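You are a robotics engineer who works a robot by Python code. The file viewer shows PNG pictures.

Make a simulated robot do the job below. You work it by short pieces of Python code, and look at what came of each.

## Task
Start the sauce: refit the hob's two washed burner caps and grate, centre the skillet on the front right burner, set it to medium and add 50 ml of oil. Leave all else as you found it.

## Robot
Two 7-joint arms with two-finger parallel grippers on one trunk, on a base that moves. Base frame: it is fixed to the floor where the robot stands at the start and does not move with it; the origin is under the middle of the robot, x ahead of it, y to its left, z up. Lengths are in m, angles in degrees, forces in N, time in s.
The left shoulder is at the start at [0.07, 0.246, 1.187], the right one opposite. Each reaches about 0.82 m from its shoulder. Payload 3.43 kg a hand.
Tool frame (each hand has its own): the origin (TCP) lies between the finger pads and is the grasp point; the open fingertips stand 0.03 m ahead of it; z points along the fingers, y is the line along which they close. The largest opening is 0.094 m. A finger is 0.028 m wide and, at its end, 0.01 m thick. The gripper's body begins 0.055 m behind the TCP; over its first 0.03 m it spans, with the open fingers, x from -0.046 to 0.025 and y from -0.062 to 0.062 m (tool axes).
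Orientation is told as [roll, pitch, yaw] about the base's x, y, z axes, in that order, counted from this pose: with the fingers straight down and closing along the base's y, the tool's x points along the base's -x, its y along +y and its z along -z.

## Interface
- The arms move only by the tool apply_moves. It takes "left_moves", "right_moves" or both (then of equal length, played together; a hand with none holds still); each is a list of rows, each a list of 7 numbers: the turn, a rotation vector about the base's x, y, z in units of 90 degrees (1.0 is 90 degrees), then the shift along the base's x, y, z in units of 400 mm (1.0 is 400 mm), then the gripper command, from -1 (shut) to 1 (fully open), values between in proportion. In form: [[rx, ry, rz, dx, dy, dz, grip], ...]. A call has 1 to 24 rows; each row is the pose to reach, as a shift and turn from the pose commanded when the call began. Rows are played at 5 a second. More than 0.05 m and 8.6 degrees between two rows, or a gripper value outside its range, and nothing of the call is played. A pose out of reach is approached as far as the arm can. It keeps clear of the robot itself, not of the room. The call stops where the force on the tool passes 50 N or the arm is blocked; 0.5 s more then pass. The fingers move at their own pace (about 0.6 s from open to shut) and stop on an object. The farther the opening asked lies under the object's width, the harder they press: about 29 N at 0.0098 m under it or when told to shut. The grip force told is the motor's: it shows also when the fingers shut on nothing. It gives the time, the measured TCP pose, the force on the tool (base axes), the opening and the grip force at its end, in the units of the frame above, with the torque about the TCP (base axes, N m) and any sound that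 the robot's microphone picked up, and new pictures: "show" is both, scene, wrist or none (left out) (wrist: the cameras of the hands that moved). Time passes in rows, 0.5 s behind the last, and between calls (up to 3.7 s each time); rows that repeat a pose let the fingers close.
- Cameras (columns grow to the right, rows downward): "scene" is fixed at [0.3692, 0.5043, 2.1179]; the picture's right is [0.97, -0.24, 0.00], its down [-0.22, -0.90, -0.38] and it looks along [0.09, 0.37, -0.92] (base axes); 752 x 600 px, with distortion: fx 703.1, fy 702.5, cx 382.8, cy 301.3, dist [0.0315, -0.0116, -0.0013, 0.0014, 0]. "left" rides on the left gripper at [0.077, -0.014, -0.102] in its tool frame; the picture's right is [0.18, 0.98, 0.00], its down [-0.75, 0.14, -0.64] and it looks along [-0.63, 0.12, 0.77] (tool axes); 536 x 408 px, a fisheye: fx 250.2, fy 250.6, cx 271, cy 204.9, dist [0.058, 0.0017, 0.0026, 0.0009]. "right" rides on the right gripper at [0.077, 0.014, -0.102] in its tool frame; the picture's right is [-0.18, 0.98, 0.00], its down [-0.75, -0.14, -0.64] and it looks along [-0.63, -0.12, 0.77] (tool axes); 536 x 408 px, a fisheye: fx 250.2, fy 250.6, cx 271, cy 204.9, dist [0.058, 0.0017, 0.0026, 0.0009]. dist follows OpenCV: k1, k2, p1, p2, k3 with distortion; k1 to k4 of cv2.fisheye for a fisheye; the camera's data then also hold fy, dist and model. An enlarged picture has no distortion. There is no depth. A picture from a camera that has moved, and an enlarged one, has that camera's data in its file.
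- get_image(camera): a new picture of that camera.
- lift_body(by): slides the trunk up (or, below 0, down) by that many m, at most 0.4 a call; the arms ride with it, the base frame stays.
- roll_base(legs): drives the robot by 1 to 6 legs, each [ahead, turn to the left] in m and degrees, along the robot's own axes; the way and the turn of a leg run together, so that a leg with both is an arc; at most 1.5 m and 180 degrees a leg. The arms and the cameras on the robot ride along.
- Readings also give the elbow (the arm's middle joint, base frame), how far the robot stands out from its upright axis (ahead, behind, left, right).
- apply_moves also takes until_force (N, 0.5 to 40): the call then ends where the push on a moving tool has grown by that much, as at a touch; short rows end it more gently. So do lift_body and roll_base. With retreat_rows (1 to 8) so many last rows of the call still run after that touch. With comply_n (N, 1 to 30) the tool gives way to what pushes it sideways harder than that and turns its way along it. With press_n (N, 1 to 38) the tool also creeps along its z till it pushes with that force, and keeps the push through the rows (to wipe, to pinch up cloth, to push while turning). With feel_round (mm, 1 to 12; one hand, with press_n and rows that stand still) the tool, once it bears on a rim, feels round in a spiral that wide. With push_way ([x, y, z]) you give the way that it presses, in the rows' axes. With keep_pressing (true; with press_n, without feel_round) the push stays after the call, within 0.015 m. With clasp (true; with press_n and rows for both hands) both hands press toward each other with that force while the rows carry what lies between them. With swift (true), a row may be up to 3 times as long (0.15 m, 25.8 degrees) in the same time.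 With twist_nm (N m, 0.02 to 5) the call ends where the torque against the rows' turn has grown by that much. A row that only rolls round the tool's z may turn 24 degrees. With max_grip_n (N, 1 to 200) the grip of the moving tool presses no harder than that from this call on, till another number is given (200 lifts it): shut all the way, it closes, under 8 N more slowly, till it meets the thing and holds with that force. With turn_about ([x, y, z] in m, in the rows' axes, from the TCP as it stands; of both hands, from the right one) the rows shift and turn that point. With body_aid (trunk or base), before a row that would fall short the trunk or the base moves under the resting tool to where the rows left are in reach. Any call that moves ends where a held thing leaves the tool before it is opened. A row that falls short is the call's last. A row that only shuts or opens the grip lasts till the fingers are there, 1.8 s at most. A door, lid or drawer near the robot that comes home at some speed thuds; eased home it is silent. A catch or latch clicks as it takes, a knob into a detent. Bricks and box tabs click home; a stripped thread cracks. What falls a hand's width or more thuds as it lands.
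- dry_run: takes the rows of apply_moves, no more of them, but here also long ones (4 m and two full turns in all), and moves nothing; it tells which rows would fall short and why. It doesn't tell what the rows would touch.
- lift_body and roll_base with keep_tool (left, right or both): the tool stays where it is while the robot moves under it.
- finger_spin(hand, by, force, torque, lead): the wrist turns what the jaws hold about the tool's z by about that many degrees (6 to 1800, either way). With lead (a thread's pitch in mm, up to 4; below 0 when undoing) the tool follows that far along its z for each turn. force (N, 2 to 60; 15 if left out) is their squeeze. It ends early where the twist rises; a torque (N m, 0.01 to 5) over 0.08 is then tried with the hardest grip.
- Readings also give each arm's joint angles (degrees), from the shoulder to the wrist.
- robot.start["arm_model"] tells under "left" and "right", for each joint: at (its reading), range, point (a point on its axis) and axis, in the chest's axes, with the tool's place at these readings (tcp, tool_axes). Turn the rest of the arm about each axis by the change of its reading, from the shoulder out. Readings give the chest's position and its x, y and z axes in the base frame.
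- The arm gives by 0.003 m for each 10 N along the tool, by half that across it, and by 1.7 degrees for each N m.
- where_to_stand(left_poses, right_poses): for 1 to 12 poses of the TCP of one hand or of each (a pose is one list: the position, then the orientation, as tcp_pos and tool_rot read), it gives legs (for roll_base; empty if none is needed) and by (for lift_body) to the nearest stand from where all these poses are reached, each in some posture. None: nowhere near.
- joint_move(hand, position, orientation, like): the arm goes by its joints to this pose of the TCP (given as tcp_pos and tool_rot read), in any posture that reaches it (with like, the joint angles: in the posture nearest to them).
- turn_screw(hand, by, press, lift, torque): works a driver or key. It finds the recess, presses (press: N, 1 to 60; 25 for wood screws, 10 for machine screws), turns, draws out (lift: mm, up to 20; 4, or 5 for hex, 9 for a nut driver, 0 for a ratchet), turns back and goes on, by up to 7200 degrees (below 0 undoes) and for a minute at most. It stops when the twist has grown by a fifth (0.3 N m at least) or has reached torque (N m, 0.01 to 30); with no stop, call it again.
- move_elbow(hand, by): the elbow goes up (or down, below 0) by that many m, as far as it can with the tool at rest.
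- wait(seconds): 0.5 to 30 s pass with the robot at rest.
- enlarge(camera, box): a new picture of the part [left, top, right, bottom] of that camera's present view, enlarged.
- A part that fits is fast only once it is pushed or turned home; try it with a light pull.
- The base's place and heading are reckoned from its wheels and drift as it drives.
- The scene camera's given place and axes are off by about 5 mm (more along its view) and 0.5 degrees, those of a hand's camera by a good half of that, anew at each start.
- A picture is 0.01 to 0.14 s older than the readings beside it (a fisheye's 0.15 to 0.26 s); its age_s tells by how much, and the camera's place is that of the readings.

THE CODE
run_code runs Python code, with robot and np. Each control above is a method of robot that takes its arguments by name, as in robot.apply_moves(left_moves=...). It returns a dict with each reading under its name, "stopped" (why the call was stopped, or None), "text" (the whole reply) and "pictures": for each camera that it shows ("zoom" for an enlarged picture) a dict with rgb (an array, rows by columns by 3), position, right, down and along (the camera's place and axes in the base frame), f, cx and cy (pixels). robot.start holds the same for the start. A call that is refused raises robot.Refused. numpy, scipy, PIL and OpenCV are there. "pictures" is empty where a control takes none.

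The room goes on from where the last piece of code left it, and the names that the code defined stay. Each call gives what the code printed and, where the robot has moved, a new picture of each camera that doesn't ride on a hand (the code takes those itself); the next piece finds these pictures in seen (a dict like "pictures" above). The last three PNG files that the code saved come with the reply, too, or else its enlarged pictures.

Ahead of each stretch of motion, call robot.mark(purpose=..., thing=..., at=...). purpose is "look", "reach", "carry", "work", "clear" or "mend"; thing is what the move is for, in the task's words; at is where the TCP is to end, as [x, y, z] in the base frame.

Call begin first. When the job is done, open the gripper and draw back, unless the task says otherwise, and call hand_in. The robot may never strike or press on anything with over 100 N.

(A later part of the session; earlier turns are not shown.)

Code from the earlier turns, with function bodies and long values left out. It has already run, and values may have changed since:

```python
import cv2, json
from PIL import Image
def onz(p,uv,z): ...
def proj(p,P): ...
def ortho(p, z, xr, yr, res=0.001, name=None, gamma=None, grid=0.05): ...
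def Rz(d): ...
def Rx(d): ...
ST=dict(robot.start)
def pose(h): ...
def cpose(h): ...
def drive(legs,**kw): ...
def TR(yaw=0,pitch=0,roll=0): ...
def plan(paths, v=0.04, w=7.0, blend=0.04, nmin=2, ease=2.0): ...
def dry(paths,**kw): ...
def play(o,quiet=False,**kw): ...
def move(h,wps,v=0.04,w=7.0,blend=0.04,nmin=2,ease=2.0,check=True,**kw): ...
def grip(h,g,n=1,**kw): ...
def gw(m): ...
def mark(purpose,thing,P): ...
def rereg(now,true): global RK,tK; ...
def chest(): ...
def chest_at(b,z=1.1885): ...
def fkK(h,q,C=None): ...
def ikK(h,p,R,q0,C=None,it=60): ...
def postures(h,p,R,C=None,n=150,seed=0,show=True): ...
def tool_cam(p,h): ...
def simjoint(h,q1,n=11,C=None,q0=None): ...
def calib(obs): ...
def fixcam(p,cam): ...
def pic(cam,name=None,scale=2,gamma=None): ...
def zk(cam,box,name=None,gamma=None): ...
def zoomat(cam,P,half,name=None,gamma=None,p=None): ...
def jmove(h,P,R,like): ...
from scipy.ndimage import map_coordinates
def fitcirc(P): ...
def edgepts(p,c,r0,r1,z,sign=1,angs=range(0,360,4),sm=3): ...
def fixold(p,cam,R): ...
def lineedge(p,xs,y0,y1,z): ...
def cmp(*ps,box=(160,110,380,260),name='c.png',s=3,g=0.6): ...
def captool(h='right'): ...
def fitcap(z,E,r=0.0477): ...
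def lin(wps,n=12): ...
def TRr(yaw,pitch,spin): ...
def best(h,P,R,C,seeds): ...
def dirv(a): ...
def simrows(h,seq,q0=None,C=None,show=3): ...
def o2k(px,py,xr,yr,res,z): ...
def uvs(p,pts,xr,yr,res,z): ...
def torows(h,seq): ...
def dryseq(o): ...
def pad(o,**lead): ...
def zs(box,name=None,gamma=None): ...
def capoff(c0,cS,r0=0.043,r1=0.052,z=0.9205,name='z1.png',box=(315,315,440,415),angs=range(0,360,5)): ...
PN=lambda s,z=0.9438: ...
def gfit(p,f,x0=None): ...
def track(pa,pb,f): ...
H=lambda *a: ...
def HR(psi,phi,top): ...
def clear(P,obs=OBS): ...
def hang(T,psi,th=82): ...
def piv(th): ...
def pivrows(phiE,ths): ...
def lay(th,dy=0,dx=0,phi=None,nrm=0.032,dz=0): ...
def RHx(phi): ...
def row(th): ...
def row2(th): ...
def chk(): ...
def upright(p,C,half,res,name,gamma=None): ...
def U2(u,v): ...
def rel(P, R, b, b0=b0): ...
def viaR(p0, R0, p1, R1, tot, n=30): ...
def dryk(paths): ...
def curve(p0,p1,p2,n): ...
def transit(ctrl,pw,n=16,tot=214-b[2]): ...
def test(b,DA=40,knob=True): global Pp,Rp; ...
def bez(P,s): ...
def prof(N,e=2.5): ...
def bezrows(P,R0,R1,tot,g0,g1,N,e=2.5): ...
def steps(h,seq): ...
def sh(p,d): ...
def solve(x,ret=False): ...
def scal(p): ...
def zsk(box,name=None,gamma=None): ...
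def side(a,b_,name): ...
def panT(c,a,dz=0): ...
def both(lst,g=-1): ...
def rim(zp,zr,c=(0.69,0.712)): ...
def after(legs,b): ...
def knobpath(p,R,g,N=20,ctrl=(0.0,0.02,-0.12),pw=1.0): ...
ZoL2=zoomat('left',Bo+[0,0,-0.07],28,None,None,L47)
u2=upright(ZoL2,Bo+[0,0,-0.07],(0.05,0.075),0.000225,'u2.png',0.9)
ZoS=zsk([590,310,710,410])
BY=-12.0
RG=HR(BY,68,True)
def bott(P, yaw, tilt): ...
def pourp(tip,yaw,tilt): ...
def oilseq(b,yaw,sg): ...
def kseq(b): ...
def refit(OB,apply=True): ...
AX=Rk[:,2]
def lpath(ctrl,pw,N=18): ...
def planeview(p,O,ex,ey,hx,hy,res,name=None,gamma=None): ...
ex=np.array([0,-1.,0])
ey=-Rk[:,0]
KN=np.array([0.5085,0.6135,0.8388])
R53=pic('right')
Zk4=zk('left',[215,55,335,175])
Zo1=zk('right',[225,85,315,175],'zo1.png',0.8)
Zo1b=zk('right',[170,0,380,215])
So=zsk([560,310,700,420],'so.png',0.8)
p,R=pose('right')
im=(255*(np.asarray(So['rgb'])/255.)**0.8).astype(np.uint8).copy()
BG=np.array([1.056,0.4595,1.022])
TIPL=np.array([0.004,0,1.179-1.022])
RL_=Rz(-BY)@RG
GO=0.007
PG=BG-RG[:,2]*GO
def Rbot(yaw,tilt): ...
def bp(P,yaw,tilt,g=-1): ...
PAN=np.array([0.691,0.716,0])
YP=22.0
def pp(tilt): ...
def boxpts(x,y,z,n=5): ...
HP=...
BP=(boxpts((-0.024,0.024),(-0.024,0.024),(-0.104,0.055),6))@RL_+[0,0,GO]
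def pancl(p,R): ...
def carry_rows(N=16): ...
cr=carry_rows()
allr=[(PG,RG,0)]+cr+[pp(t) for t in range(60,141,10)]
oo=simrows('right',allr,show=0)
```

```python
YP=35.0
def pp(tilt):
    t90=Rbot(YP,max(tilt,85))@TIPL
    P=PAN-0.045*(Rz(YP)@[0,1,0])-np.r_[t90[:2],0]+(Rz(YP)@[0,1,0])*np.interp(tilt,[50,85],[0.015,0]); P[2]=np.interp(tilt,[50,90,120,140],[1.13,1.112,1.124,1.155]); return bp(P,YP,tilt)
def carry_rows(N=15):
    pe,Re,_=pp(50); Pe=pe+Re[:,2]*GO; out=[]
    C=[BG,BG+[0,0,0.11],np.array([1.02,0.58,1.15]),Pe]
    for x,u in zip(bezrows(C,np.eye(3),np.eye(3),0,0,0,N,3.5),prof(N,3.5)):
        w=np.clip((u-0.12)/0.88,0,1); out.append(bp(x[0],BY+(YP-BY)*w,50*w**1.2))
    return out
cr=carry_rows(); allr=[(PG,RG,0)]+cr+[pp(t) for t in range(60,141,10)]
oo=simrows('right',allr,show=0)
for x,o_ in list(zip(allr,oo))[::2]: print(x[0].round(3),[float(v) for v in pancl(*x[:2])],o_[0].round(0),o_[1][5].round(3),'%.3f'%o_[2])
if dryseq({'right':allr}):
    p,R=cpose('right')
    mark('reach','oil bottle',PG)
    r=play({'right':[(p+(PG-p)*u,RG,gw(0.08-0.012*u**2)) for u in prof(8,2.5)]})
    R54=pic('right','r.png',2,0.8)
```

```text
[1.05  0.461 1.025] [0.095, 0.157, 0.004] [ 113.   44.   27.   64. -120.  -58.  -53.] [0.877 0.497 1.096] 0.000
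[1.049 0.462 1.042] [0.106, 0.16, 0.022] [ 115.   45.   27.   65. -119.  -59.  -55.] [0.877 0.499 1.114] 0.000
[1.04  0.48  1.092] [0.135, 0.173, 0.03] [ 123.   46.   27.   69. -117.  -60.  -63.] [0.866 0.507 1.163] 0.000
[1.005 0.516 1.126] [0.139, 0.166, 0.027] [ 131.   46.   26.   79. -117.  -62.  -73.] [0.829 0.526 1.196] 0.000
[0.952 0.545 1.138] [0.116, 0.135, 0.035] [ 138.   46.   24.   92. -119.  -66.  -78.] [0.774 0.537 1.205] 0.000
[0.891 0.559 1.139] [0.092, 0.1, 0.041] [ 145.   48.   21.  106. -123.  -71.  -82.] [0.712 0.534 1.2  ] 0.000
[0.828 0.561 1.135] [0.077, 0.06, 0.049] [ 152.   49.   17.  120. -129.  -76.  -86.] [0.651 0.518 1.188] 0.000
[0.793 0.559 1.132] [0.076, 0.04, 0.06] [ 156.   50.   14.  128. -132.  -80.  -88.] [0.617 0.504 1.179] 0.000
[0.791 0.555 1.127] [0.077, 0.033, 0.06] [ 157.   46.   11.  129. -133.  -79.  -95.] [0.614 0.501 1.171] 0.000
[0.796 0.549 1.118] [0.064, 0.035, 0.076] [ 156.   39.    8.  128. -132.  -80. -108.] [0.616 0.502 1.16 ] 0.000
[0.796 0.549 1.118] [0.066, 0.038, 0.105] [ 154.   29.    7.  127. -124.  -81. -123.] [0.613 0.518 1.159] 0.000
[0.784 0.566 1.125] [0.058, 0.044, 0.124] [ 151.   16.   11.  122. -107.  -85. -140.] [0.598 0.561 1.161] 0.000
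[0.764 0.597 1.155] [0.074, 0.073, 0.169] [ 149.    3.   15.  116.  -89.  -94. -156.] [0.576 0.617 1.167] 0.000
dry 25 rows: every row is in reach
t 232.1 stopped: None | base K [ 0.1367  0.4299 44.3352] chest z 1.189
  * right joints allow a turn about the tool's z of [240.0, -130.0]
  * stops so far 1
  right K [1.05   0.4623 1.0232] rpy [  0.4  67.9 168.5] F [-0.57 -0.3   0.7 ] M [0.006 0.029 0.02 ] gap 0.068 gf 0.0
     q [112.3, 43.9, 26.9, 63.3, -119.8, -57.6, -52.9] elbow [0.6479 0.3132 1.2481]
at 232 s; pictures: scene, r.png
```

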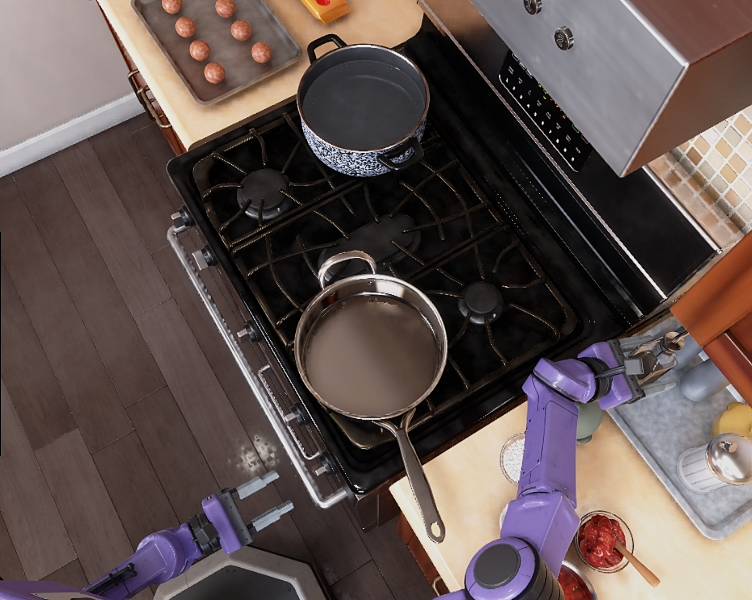

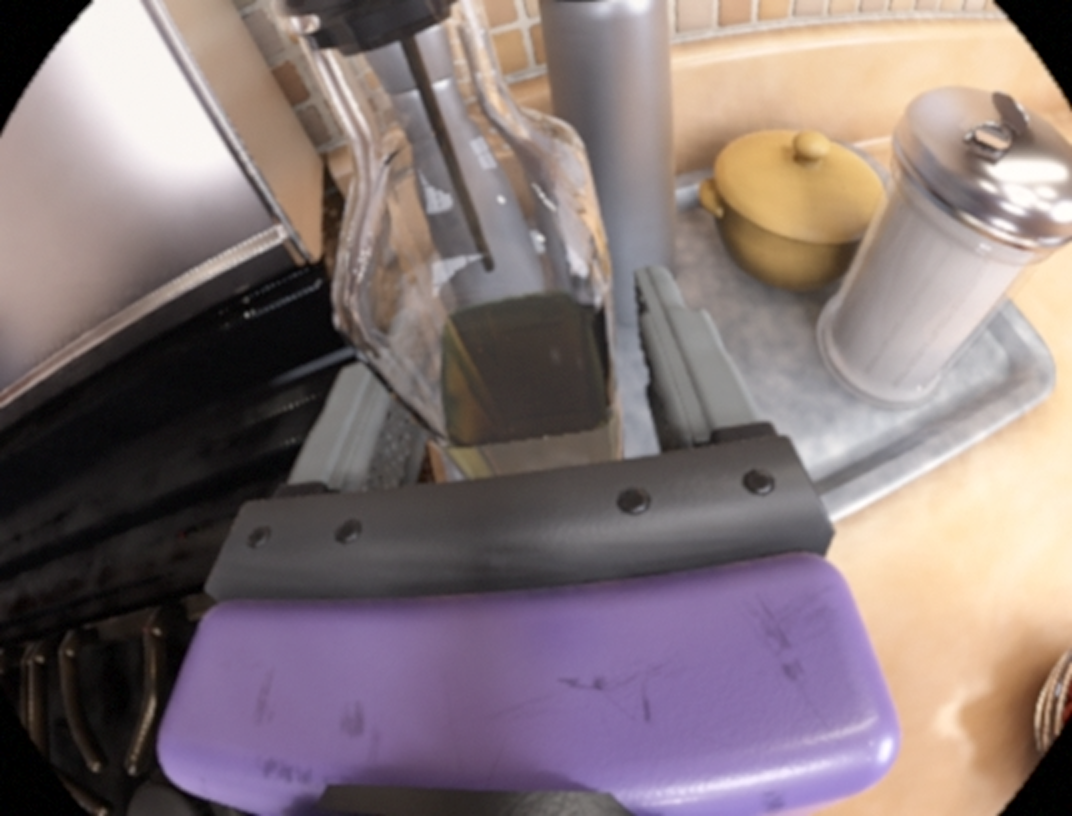

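```python
r=grip('right',-1,1)
R55=pic('right'); Zo2=zk('right',[190,110,340,260],'zo2.png',0.8); POSE2=pose('right')
_=ortho(Zo2,1.026,(1.01,1.10),(0.415,0.505),0.00012,'o.png',0.7,grid=0.01)
```

```text
t 233.0 stopped: None | base K [ 0.1368  0.43   44.3352] chest z 1.189
  * left_mean force [-0.03, -0.12, 0.05]
  * right_mean force [0.37, 0.48, 0.51]
  * right joints allow a turn about the tool's z of [240.0, -130.0]
  * stops so far 1
  right K [1.0498 0.4623 1.0234] rpy [  0.1  67.9 168.2] F [0.52 1.12 1.8 ] M [ 0.006 -0.022  0.04 ] gap 0.0536 gf 29.7
     q [112.5, 43.9, 26.7, 63.5, -120.1, -57.6, -52.6] elbow [0.6443 0.3134 1.2476]
at 233 s; pictures: scene, zo2.png, o.png
```

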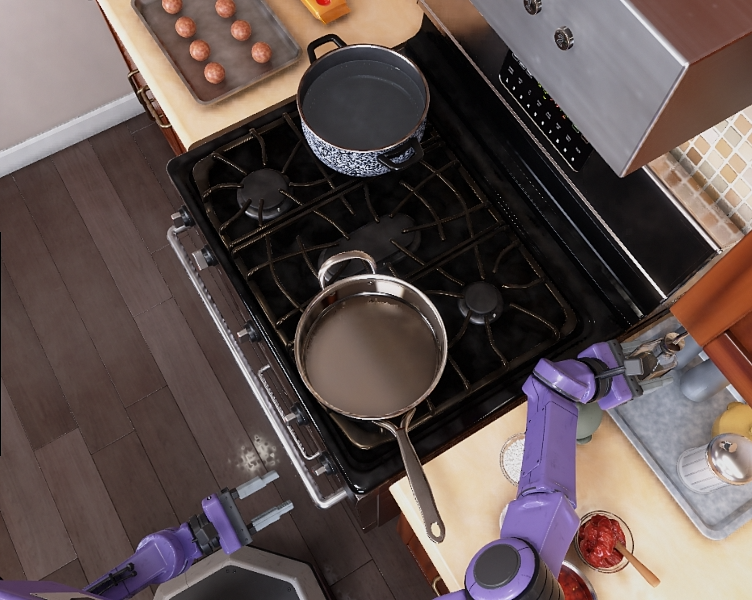

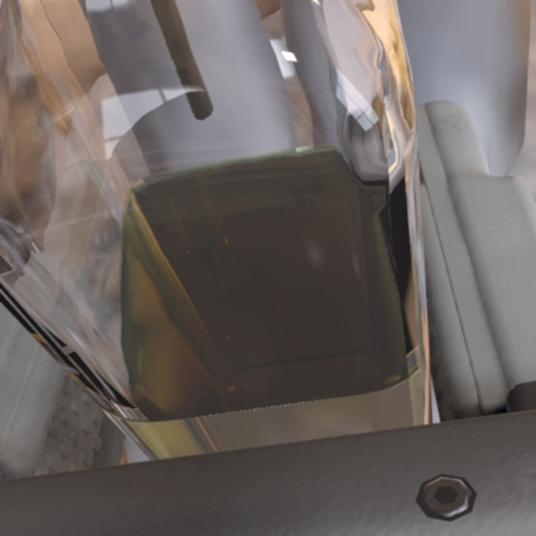

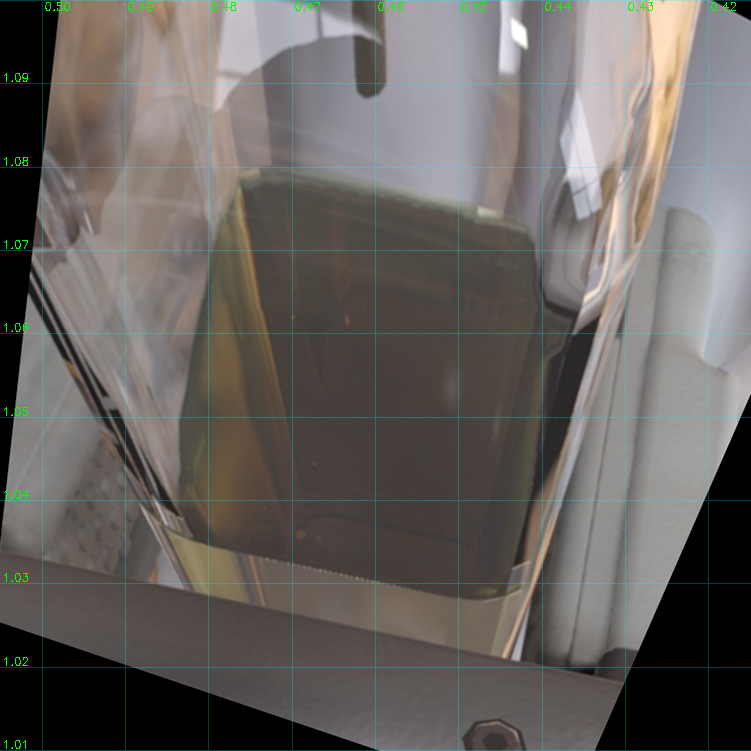

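```python
mark('carry','oil bottle',cr[-1][0]); print(steps('right',cr))
r=play({'right':cr})
R56=pic('right','r.png',2,0.8)
SB=[330,290,540,460]
S0=zsk(SB,'s0.png',0.75)
```

```text
(np.float64(0.031320602684802926), np.float64(7.309031092312381))
t 236.9 stopped: None | base K [ 0.1367  0.4299 44.3352] chest z 1.1871
  * right joints allow a turn about the tool's z of [280.0, -140.0]
  * stops so far 1
  right K [0.7883 0.5605 1.1296] rpy [ 72.6  36.7 -82.8] F [ 0.   0.  -4.6] M [0.07  0.047 0.03 ] gap 0.0536 gf 28.8
     q [156.0, 49.7, 13.5, 129.1, -133.0, -80.1, -88.2] elbow [0.5863 0.2218 1.3531]
at 237 s; pictures: scene, r.png, s0.png
```

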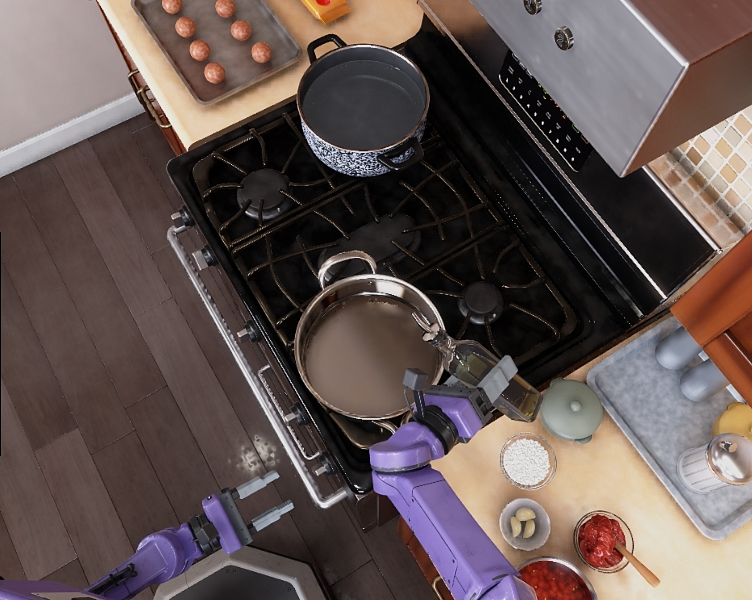

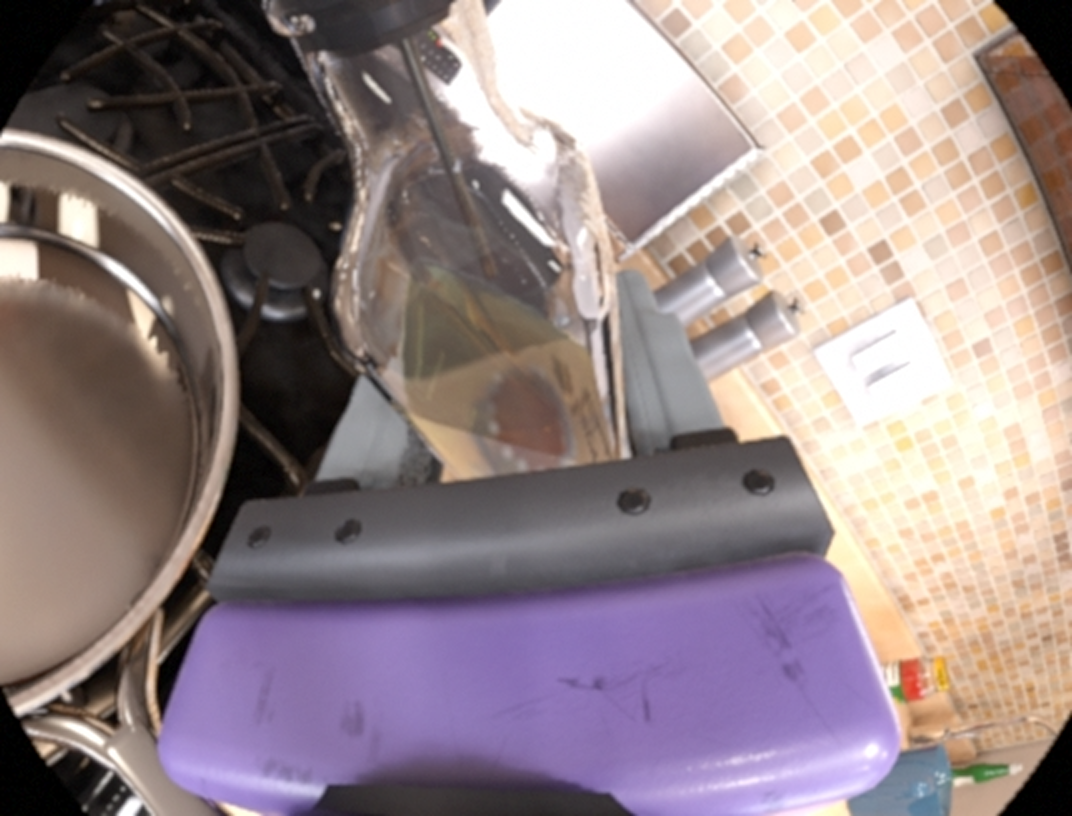

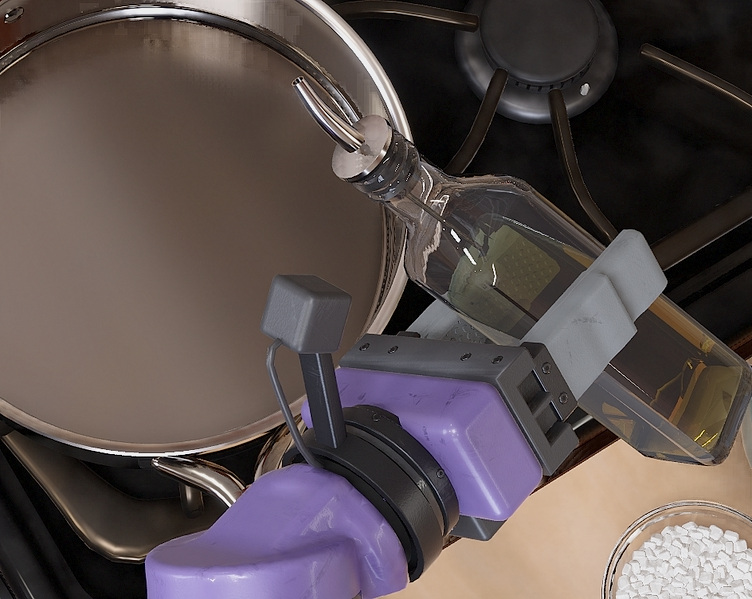

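```python
BC_T=POSE2[1].T@(np.array([1.055,0.4595,1.026])-POSE2[0]); RB_T=POSE2[1].T@Rz(-12.0)   # start-level centre and bottle axes in the tool frame
def bframe():
    p,R=pose('right'); return p+R@BC_T,R@RB_T
def ticks(im,hy,res):
    for v in np.arange(-0.1,0.1,0.01):
        r=int(round((hy-v)/res))
        if 0<r<im.shape[0]: cv2.line(im,(0,r),(12,r),(0,255,255),1); cv2.putText(im,'%d'%round(v*1000),(14,r+4),0,0.4,(0,255,255),1); cv2.line(im,(im.shape[1]//2-4,r),(im.shape[1]//2+4,r),(0,255,255),1)
    return im
def levelviews(name):
    O,Rb=bframe(); zh=zk('right',[165,85,345,265]); zs_=zsk([440,335,555,430]); zs_=sh(zs_,np.array([0.005,0.005,0]))
    res=0.00016; hy=0.06
    ims=[planeview(zh,O-0.0225*Rb[:,0],-Rb[:,1],Rb[:,2],0.028,hy,res,None,0.8),planeview(zh,O+0.021*Rb[:,0],-Rb[:,1],Rb[:,2],0.028,hy,res,None,0.8),
         planeview(zs_,O-0.0225*Rb[:,1],Rb[:,0],Rb[:,2],0.03,hy,res,None,0.55),planeview(zs_,O+0.021*Rb[:,1],Rb[:,0],Rb[:,2],0.03,hy,res,None,0.55)]
    Image.fromarray(np.hstack([ticks(i,hy,res) for i in ims])).save(name); print('up in bottle frame',Rb[2]); return zh,zs_,O,Rb
LV0=levelviews('lv0.png')
Image.fromarray((255*(np.asarray(LV0[1]['rgb'])/255.)**0.55).astype(np.uint8)).save('s0z.png')
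```

```text
up in bottle frame [ 0.0046 -0.7647  0.6444]
at 237 s; pictures: lv0.png, s0z.png
```

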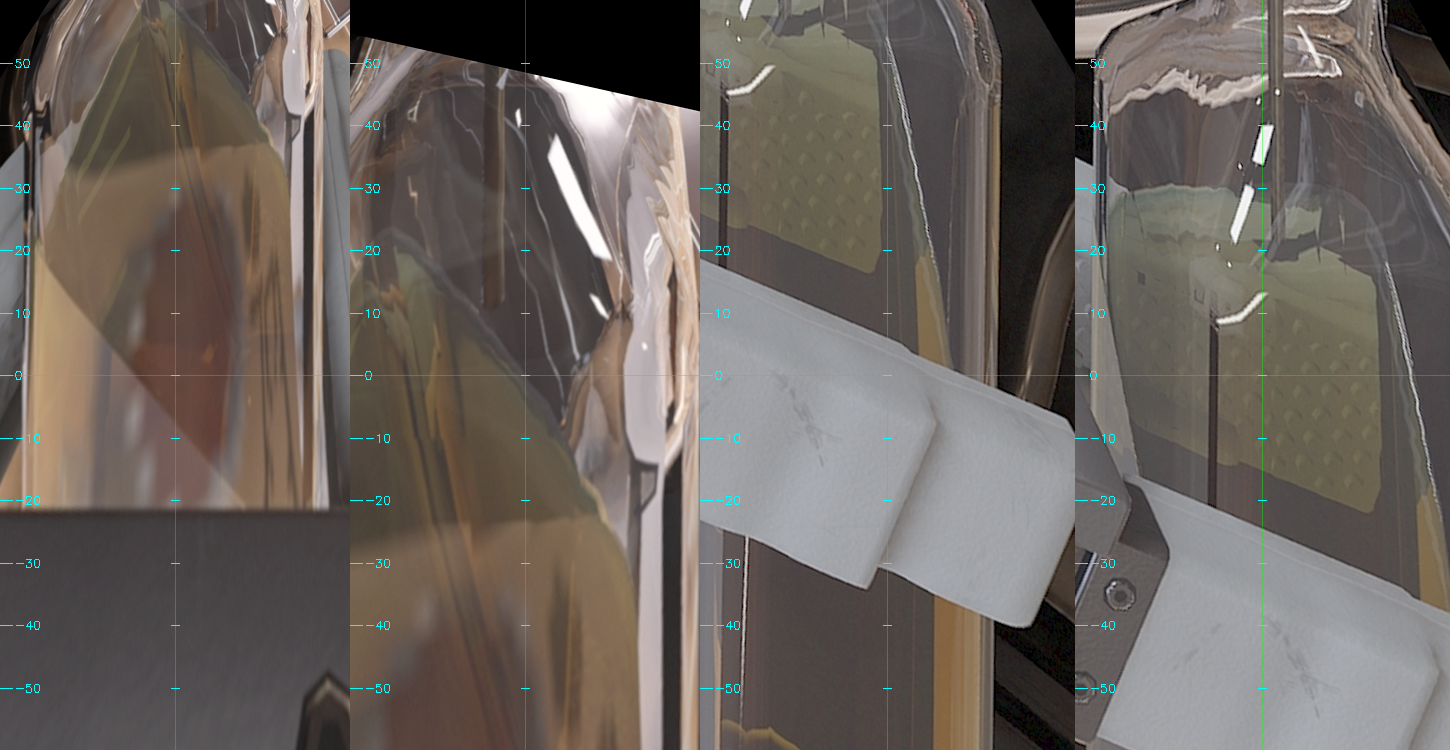

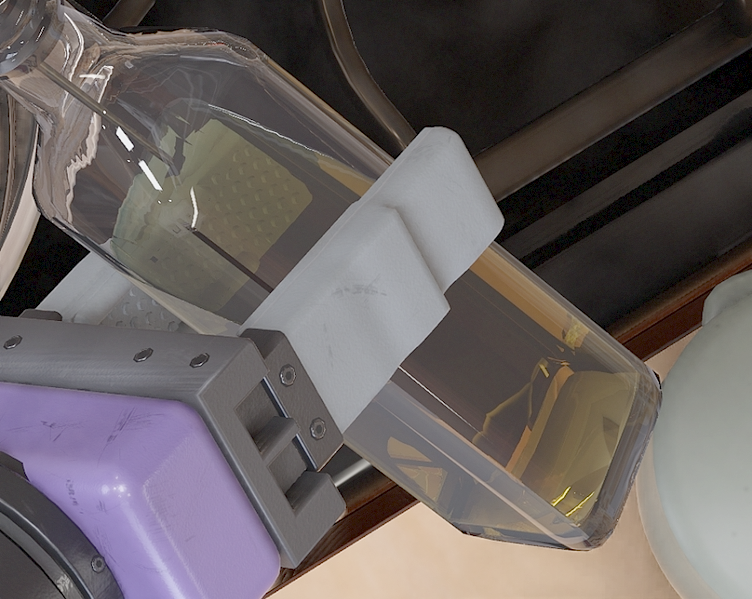

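```python
UP=[55,62.5,70,77.5,85,92.5,100,107,113,115]; DN=[110,103,95.5,88,80.5,73,65.5,58,52.5,50]
print(steps('right',[pp(t) for t in UP]))
mark('work','oil into the skillet',pp(115)[0])
def pour(hold):
    out={}
    r=play({'right':[pp(t) for t in UP+[115]*hold]},quiet=True); out['tA']=r['time_s']; out['rA']={k:v for k,v in r.items() if k!='pictures'}
    try:
        out['fr']=bframe(); out['s']=zsk(SB); out['h']=pic('right')
    finally:
        r=play({'right':[pp(t) for t in DN]}); out['tB']=r['time_s']
    return out
t0=ST['time_s']; P1=pour(1); print(t0,P1['tA'],P1['tB'],P1['rA']['stopped'])
Image.fromarray((255*(np.hstack([np.asarray(P1['s']['rgb'])[:599],cv2.resize(np.asarray(P1['h']['rgb']),(787,599))])/255.)**0.75).astype(np.uint8)).save('p.png')
S1=zsk([285,265,525,460],'s1.png',0.75)
LV1=levelviews('lv1.png')
```

```text
(np.float64(0.006540920996644434), np.float64(8.384057076927792))
t 242.3 stopped: None | base K [ 0.1367  0.4299 44.3352] chest z 1.1905
  * right joints allow a turn about the tool's z of [280.0, -140.0]
  * stops so far 1
  right K [0.7872 0.5604 1.1297] rpy [ 72.4  36.6 -82.9] F [ 0.19  0.47 -4.  ] M [0.056 0.081 0.   ] gap 0.0536 gf 28.9
     q [156.1, 49.7, 13.2, 129.3, -133.2, -80.1, -88.1] elbow [0.5827 0.2173 1.3531]
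236.9 239.5 242.3 None
up in bottle frame [ 0.0013 -0.7648  0.6442]
at 242 s; pictures: scene, p.png, s1.png, lv1.png
```

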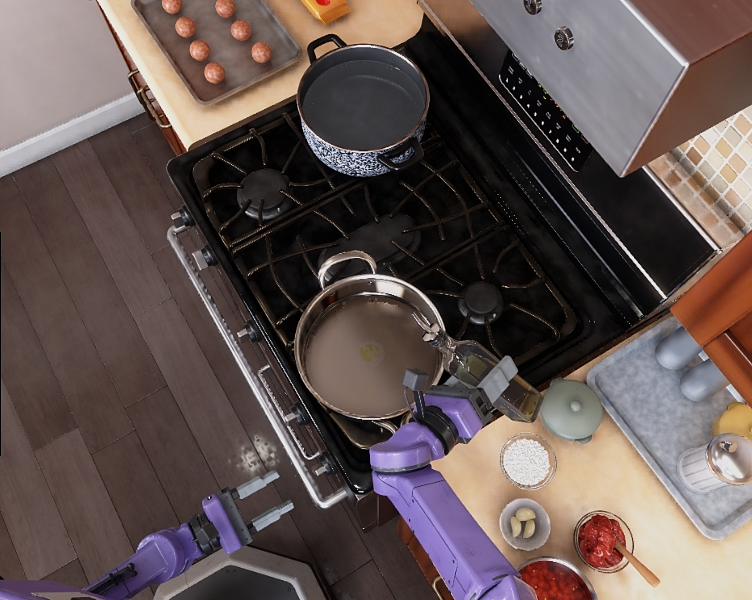

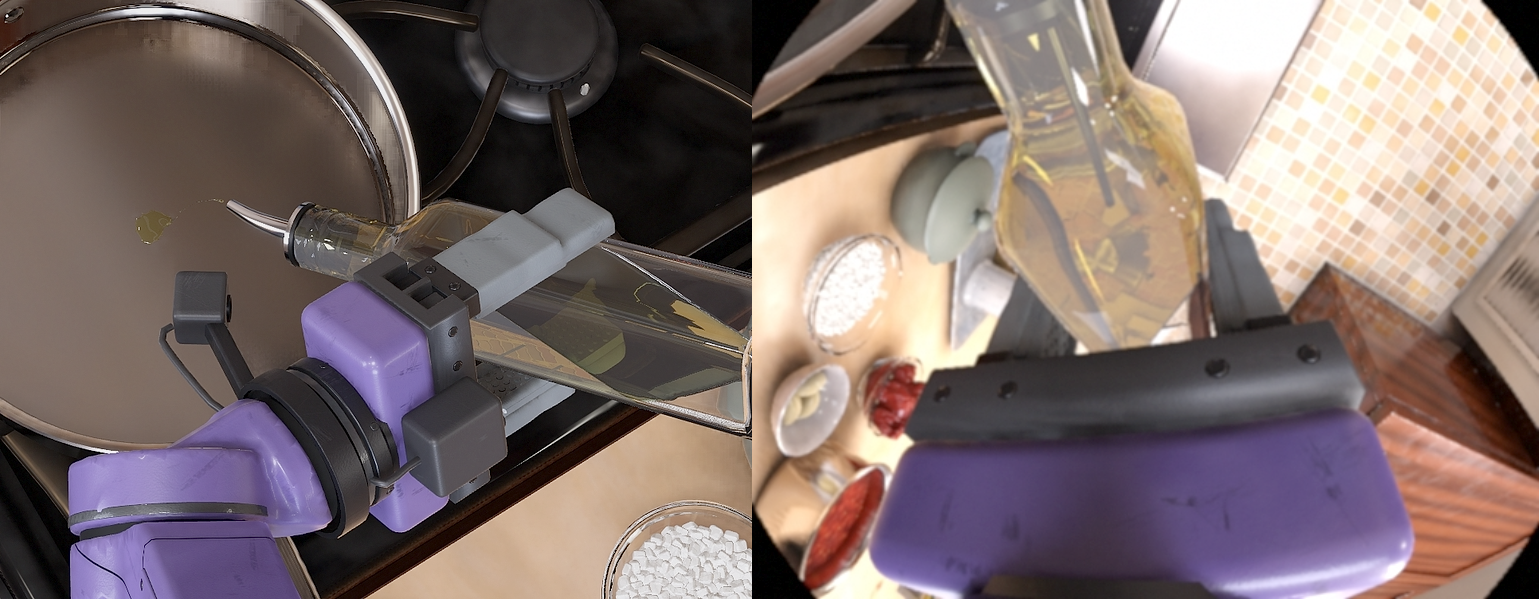

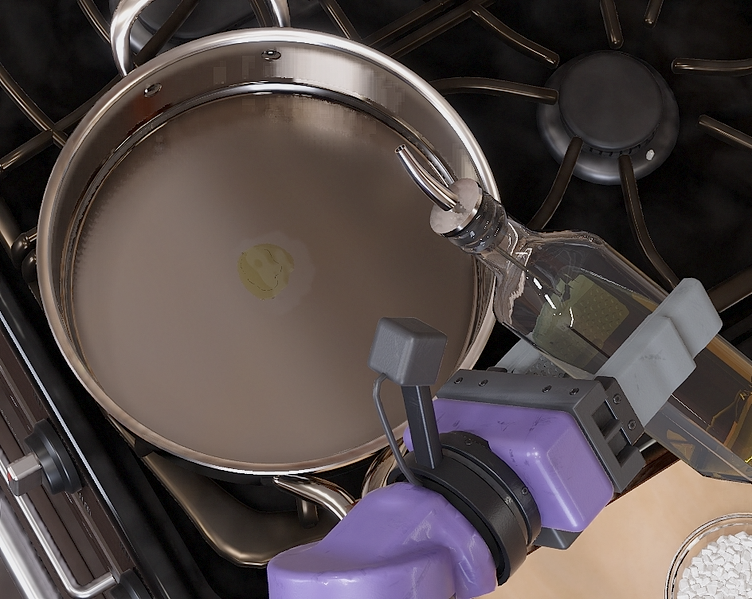

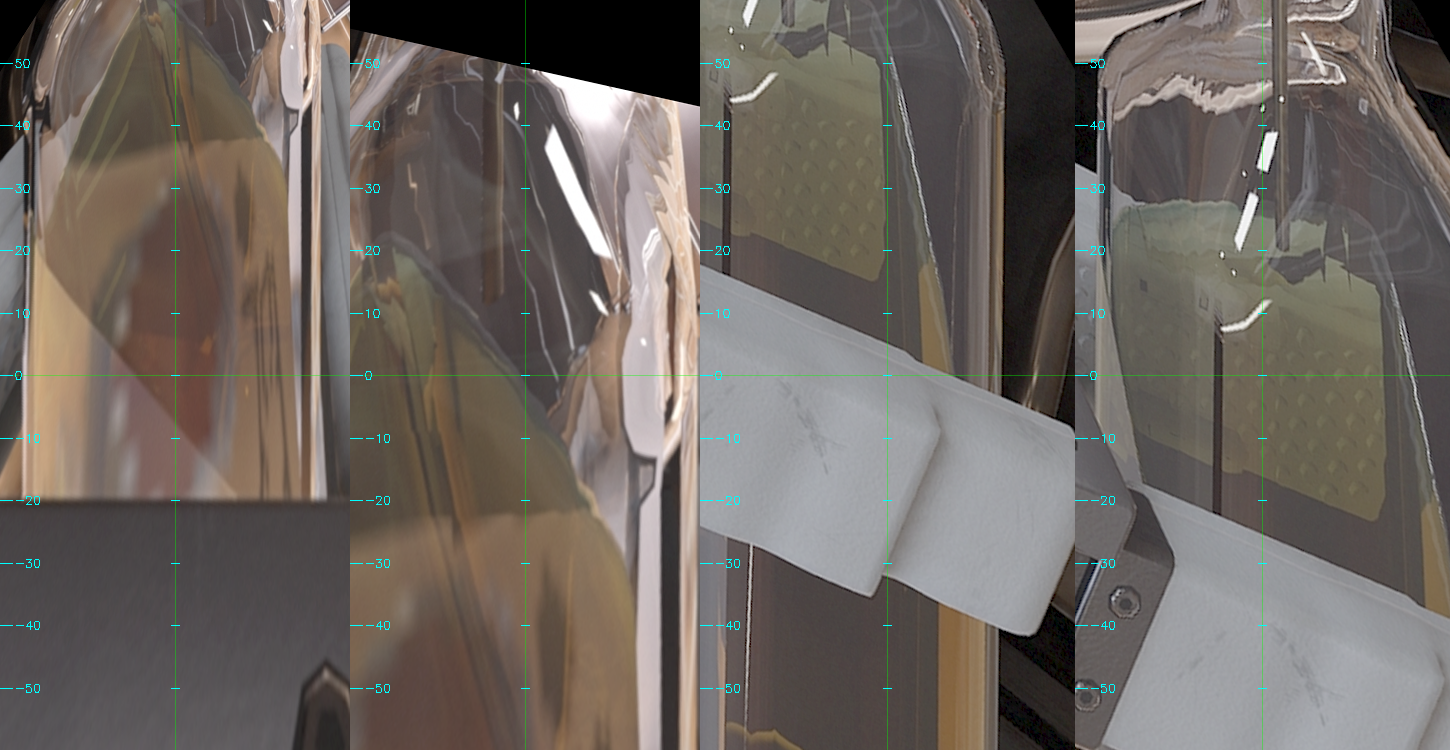

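```python
HB=[190,140,330,260]
zh=zk('right',HB,'zh.png',0.8); Rn_=pic('right'); 
# bottle frame fixed to the camera (from the reference taken at rest)
def camR(p): return np.c_[p['right'],p['down'],p['along']]
O_c=camR(R55).T@(np.array([1.055,0.4595,1.026])-R55['position']); Rb_c=camR(R55).T@Rz(-12.0)
def bcam(p): return p['position']+camR(p)@O_c,camR(p)@Rb_c
XF=-0.0245
ys_=np.arange(0.026,-0.026,-0.0002); zz_=np.arange(0.045,-0.025,-0.0002); YY,ZZ=np.meshgrid(ys_,zz_)
def fmap(p,pm):
    O,Rb=bcam(pm); return proj(p,O+np.c_[np.full(YY.size,XF),YY.ravel(),ZZ.ravel()]@Rb.T).reshape(YY.shape+(2,)).astype(np.float32)
MZ=fmap(zh,Rn_); MF=fmap(Rn_,Rn_)
def rect(p,M): return cv2.remap(np.asarray(p['rgb']).astype(np.uint8),M[...,0],M[...,1],cv2.INTER_CUBIC)
def lab(im):
    im=im.copy()
    for v in range(-20,45,10):
        r=int((0.045-v/1000)/0.0002); cv2.line(im,(125,r),(135,r),(0,255,255),1); cv2.putText(im,str(v),(2,r+4),0,0.4,(0,255,255),1)
    return im
M2=fmap(Zo2,R55)
Image.fromarray(np.hstack([lab(rect(Zo2,M2)),lab(rect(R56,MF)),lab(rect(Rn_,MF)),lab(rect(zh,MZ)),lab(rect(P1['h'],MF))])).save('a.png')
print(P1['fr'][1][2], Rb_c.T@(-O_c))
O,Rb=P1['fr']; s_=sh(P1['s'],np.array([0.005,0.005,0]))
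Image.fromarray(np.hstack([ticks(planeview(s_,O-0.0225*Rb[:,0],-Rb[:,1],Rb[:,2],0.035,0.1,0.00025,None,0.6),0.1,0.00025),ticks(planeview(s_,O-0.0225*Rb[:,1],Rb[:,0],Rb[:,2],0.035,0.1,0.00025,None,0.6),0.1,0.00025)])).save('b.png')
```

```text
[-0.3918 -0.8189 -0.4194] [-0.0728 -0.0188  0.108 ]
at 242 s; pictures: zh.png, a.png, b.png
```

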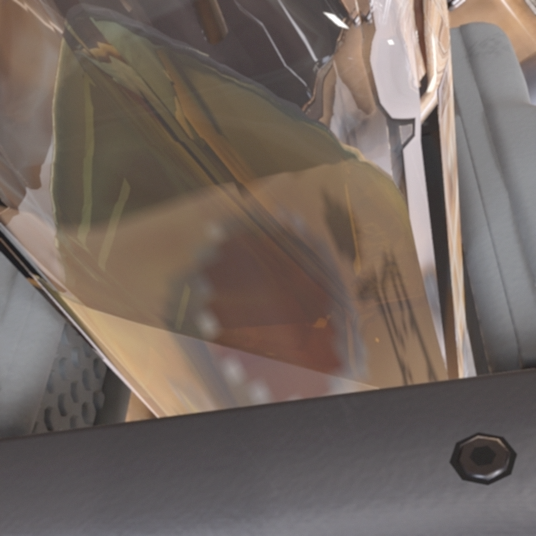

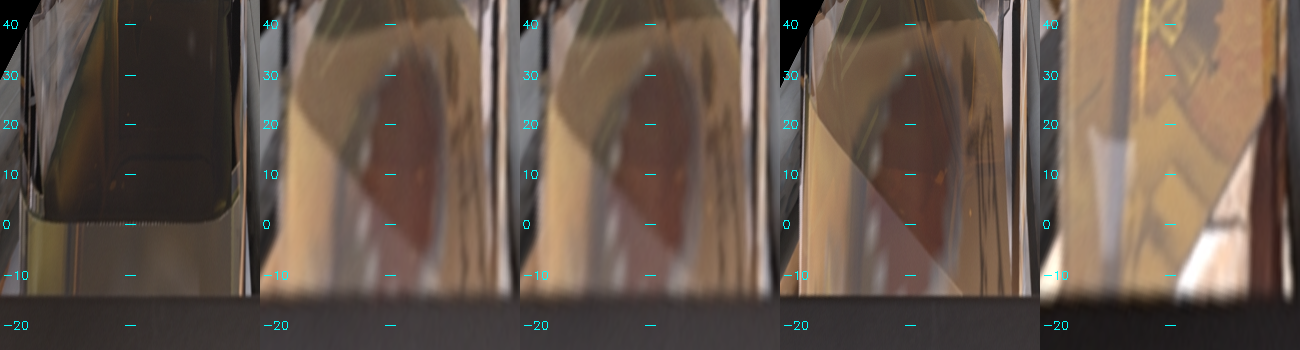

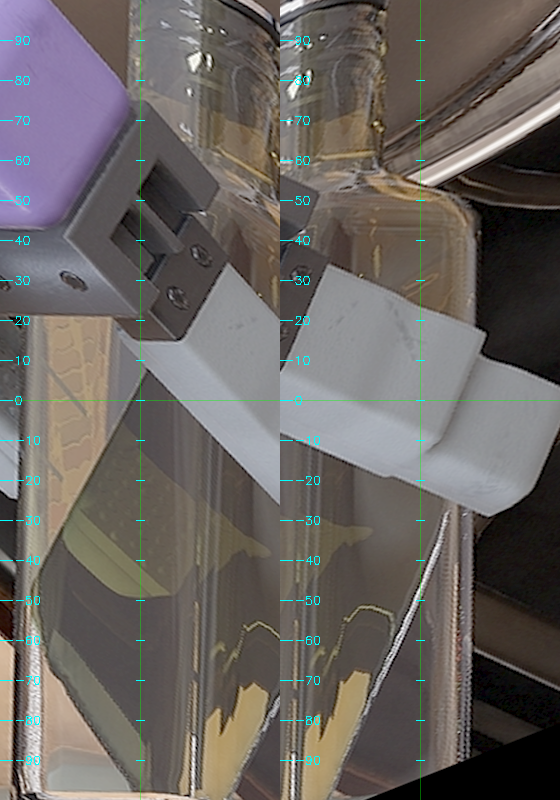

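```python
from scipy.ndimage import gaussian_filter
def oilline(im,slope,lo,hi):
    # line z=c+slope*y on the rectified front face; returns c, score, runner-up score
    f=gaussian_filter(im.astype(float),(1,1,0)); cs=np.arange(lo,hi,0.0001); y=np.arange(-0.016,0.0161,0.0005); sc=[]
    n=np.array([-slope,1])/np.hypot(slope,1)*0.0006
    for c in cs:
        z=c+slope*y; k=(z>-0.0125)&(z<0.042)
        if k.sum()<6: sc.append(0); continue
        v=[np.array([map_coordinates(f[...,ch],[(0.045-(z[k]+s*n[1]))/0.0002,(0.026-(y[k]+s*n[0]))/0.0002],order=1) for ch in range(3)]) for s in(-1,1)]
        d=np.linalg.norm(v[0]-v[1],axis=0); sc.append(np.percentile(d,35))
    sc=np.array(sc); i=int(np.argmax(sc)); o=sc[np.abs(cs-cs[i])>0.0025]
    return cs[i],sc[i],(o.max() if len(o) else 0)
import time as _t; t_=_t.time()
print('upright',oilline(rect(Zo2,M2),0,-0.012,0.03))
print('50 before',oilline(rect(R56,MF),1.19,-0.025,0.02),'after',oilline(rect(Rn_,MF),1.19,-0.025,0.02),'zoom',oilline(rect(zh,MZ),1.19,-0.025,0.02))
ML=fmap(zk('right',[165,85,345,265]),pic('right'))
print('LV0',oilline(rect(LV0[0],ML),1.19,-0.025,0.02),'LV1',oilline(rect(LV1[0],ML),1.19,-0.025,0.02))
for s_ in (-1.8,-1.95): print('115',oilline(rect(P1['h'],MF),s_,-0.04,0.02))
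print(_t.time()-t_)
# inner width from the left camera's earlier side view and the top views
for nm,p_,z_ in (('Zo1',Zo1,1.026),):
    O=np.array([1.0555,0.46,z_]); Image.fromarray(planeview(p_,O,Rz(-12)@[0,-1,0],Rz(-12)@[1,0,0],0.03,0.03,0.0001,None,0.7)).save('a.png')
Image.fromarray(planeview(ZoL2,onz(ZoL2,u2[126,742-534],1.0265),Rz(-12)@[0,-1,0],Rz(-12)@[1,0,0],0.03,0.03,0.0001,None,0.7)).save('b.png'); side('a.png','b.png','c.png')
```

```text
upright (np.float64(0.0005999999999999235), np.float64(50.91049661473523), np.float64(3.6628036326505917))
50 before (np.float64(0.0006999999999998431), np.float64(20.97743873297793), np.float64(12.000083757645077)) after (np.float64(-0.00020000000000015145), np.float64(19.174545305751746), np.float64(10.064785025698761)) zoom (np.float64(-0.0012000000000001454), np.float64(37.33509346160122), np.float64(8.737284389439234))
LV0 (np.float64(-1.5265566588595902e-16), np.float64(31.956497334851587), np.float64(7.175071660150093)) LV1 (np.float64(-0.001100000000000146), np.float64(35.388390619446895), np.float64(8.236691577199926))
115 (np.float64(-0.012999999999999227), np.float64(97.98341449840858), np.float64(75.32580819991821))
115 (np.float64(-0.01449999999999927), np.float64(104.65862396502983), np.float64(73.59826813191218))
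2.1177496910095215
at 242 s; pictures: c.png
```

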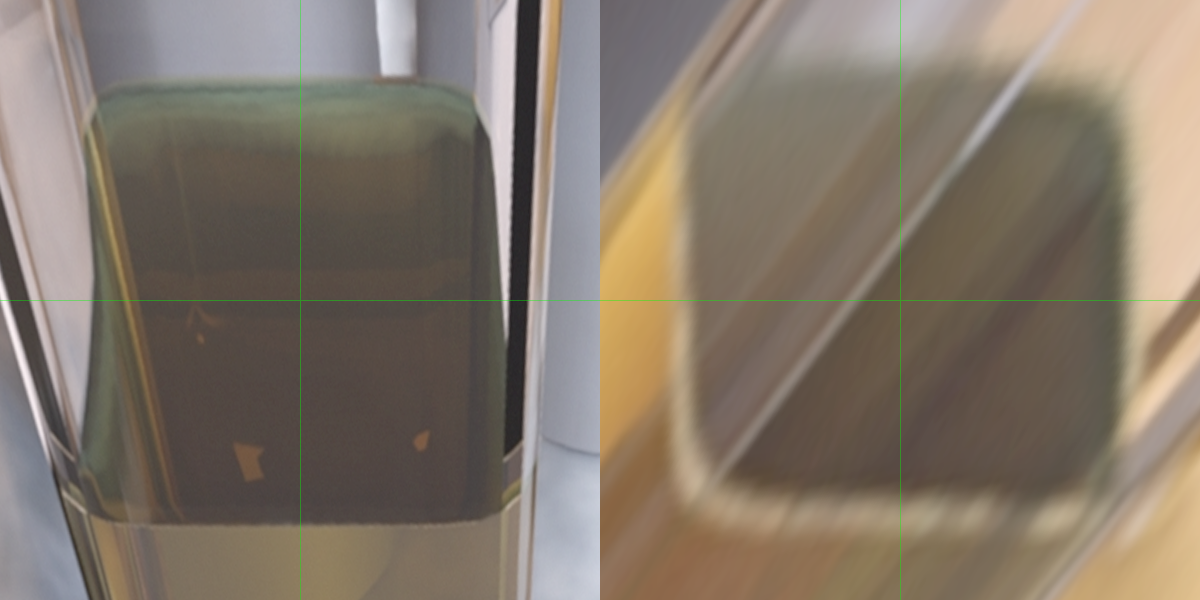

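```python
def oilline2(im,slope,lo,hi):
    f=gaussian_filter(im.astype(np.float32),(1,1,0)); cs=np.arange(lo,hi,0.0001); y=np.arange(-0.0165,0.0161,0.0005)
    n=np.array([-slope,1])/np.hypot(slope,1)*0.0006; Z=cs[:,None]+slope*y[None]; Y=np.tile(y,(len(cs),1)); k=(Z>-0.0128)&(Z<0.042)
    v=[cv2.remap(f,((0.026-(Y+s*n[0]))/0.0002).astype(np.float32),((0.045-(Z+s*n[1]))/0.0002).astype(np.float32),cv2.INTER_LINEAR) for s in(-1,1)]
    d=np.linalg.norm(v[0]-v[1],axis=2); sc=np.array([np.percentile(a[m],35) if m.sum()>=4 else 0 for a,m in zip(d,k)])
    i=int(np.argmax(sc)); return cs[i],sc[i]
UP2=[55,62.5,70,77.5,85,92.5,100,107,114,121,128,133,135]; DN2=[130,123,116,109,102,95,87.5,80,72.5,65,58,52.5,50]
print(steps('right',[pp(t) for t in UP2+DN2]))
assert dryseq({'right':[pp(t) for t in UP2+DN2[:-2]]})
mark('work','oil into the skillet',pp(135)[0])
LOG=[]; IMS=[]; SP=[]; why='?'
r=play({'right':[pp(t) for t in UP2]},quiet=True)
try:
    assert not r['stopped']
    tS0=r['time_s']; tn=tS0; up_=bframe()[1][2]; slope=-up_[1]/up_[2]; cref=-0.035+0.0219*up_[0]/up_[2]; bad=0
    while True:
        im=rect(zk('right',HB),MZ); IMS.append(im)
        lo,hi=(cref-0.004,cref+0.012) if not LOG else (LOG[-1][1]-0.001,LOG[-1][1]+0.007)
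        c,sc=oilline2(im,slope,lo,hi); LOG.append((tn-tS0,c,sc)); A_=np.array(LOG); k=A_[-5:]
        rate=np.polyfit(k[:,0],k[:,1],1)[0]*1890 if len(A_)>=3 else 2.5
        rate0=np.polyfit(A_[:5,0],A_[:5,1],1)[0]*1890 if len(A_)>=3 else 2.5
        Vr=2.1+0.75*rate0+1890*(c-A_[0,1]); Va=1.0+1890*(c-cref); V=(2*Vr+Va)/3 if abs(Vr-Va)<6 else max(Vr,Va)
        print('%.1f c %.4f sc %.0f rate %.2f V %.1f %.1f'%(tn-tS0,c,sc,rate,Vr,Va))
        bad=bad+1 if sc<12 else 0
        if bad>=2: why='weak line'; break
        if len(A_)>=4 and rate<0.6: why='no progress'; break
        if tn-tS0>40: why='time'; break
        left=(50-V)/max(rate,0.5)-1.15
        if left<0.35: why='target'; break
        if len(LOG)%6==2 and left>3: SP.append(zsk([285,265,525,460]))
        w=robot.wait(seconds=float(np.clip(left-0.2,0.5,1.0 if len(LOG)>3 else 0.6))); tn=w['time_s']
finally:
    r=play({'right':[pp(t) for t in DN2]})
print(why,slope,cref)
sel=[IMS[i] for i in np.unique(np.linspace(0,len(IMS)-1,6).astype(int))]
Image.fromarray(np.hstack([lab(i) for i in sel])).save('a.png')
S2=zsk([285,265,525,460])
Image.fromarray((255*(np.hstack([np.asarray(x['rgb']) for x in (SP[-1:]+[S2])])/255.)**0.75).astype(np.uint8)).save('s2.png')
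LV2=levelviews('lv2.png')
```

```text
(np.float64(0.0159930365029312), np.float64(8.384057076927792))
dry 24 rows: every row is in reach
0.0 c -0.0197 sc 64 rate 2.50 V 4.0 6.5
0.9 c -0.0191 sc 65 rate 2.50 V 5.1 7.6
1.8 c -0.0178 sc 59 rate 1.99 V 7.2 10.1
2.6 c -0.0168 sc 67 rate 2.17 V 9.2 12.0
3.9 c -0.0153 sc 61 rate 2.21 V 12.1 14.8
5.1 c -0.0138 sc 66 rate 2.35 V 14.9 17.6
6.3 c -0.0122 sc 62 rate 2.33 V 17.9 20.7
7.5 c -0.0107 sc 70 rate 2.37 V 20.8 23.5
8.9 c -0.0092 sc 61 rate 2.33 V 23.6 26.3
10.1 c -0.0077 sc 62 rate 2.28 V 26.4 29.2
11.3 c -0.0063 sc 72 rate 2.22 V 29.1 31.8
12.6 c -0.0049 sc 71 rate 2.17 V 31.7 34.5
13.8 c -0.0034 sc 68 rate 2.21 V 34.6 37.3
15.0 c -0.0020 sc 69 rate 2.20 V 37.2 39.9
16.3 c -0.0005 sc 72 rate 2.21 V 40.0 42.8
17.6 c 0.0009 sc 63 rate 2.19 V 42.7 45.4
18.8 c 0.0022 sc 71 rate 2.11 V 45.1 47.9
19.5 c 0.0030 sc 70 rate 2.09 V 46.7 49.4
t 267.9 stopped: None | base K [ 0.1367  0.4299 44.3352] chest z 1.1881
  * right joints allow a turn about the tool's z of [280.0, -140.0]
  * stops so far 1
  right K [0.7899 0.5603 1.1309] rpy [ 72.7  36.5 -82.6] F [-0.22  0.45 -4.6 ] M [ 0.043  0.012 -0.02 ] gap 0.0536 gf 29.2
     q [156.4, 48.7, 12.6, 129.3, -133.3, -79.7, -87.3] elbow [0.5853 0.2187 1.3584]
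target -0.8329033195118853 -0.022579006066820395
up in bottle frame [ 0.0042 -0.7671  0.6416]
at 268 s; pictures: scene, a.png, s2.png, lv2.png
```

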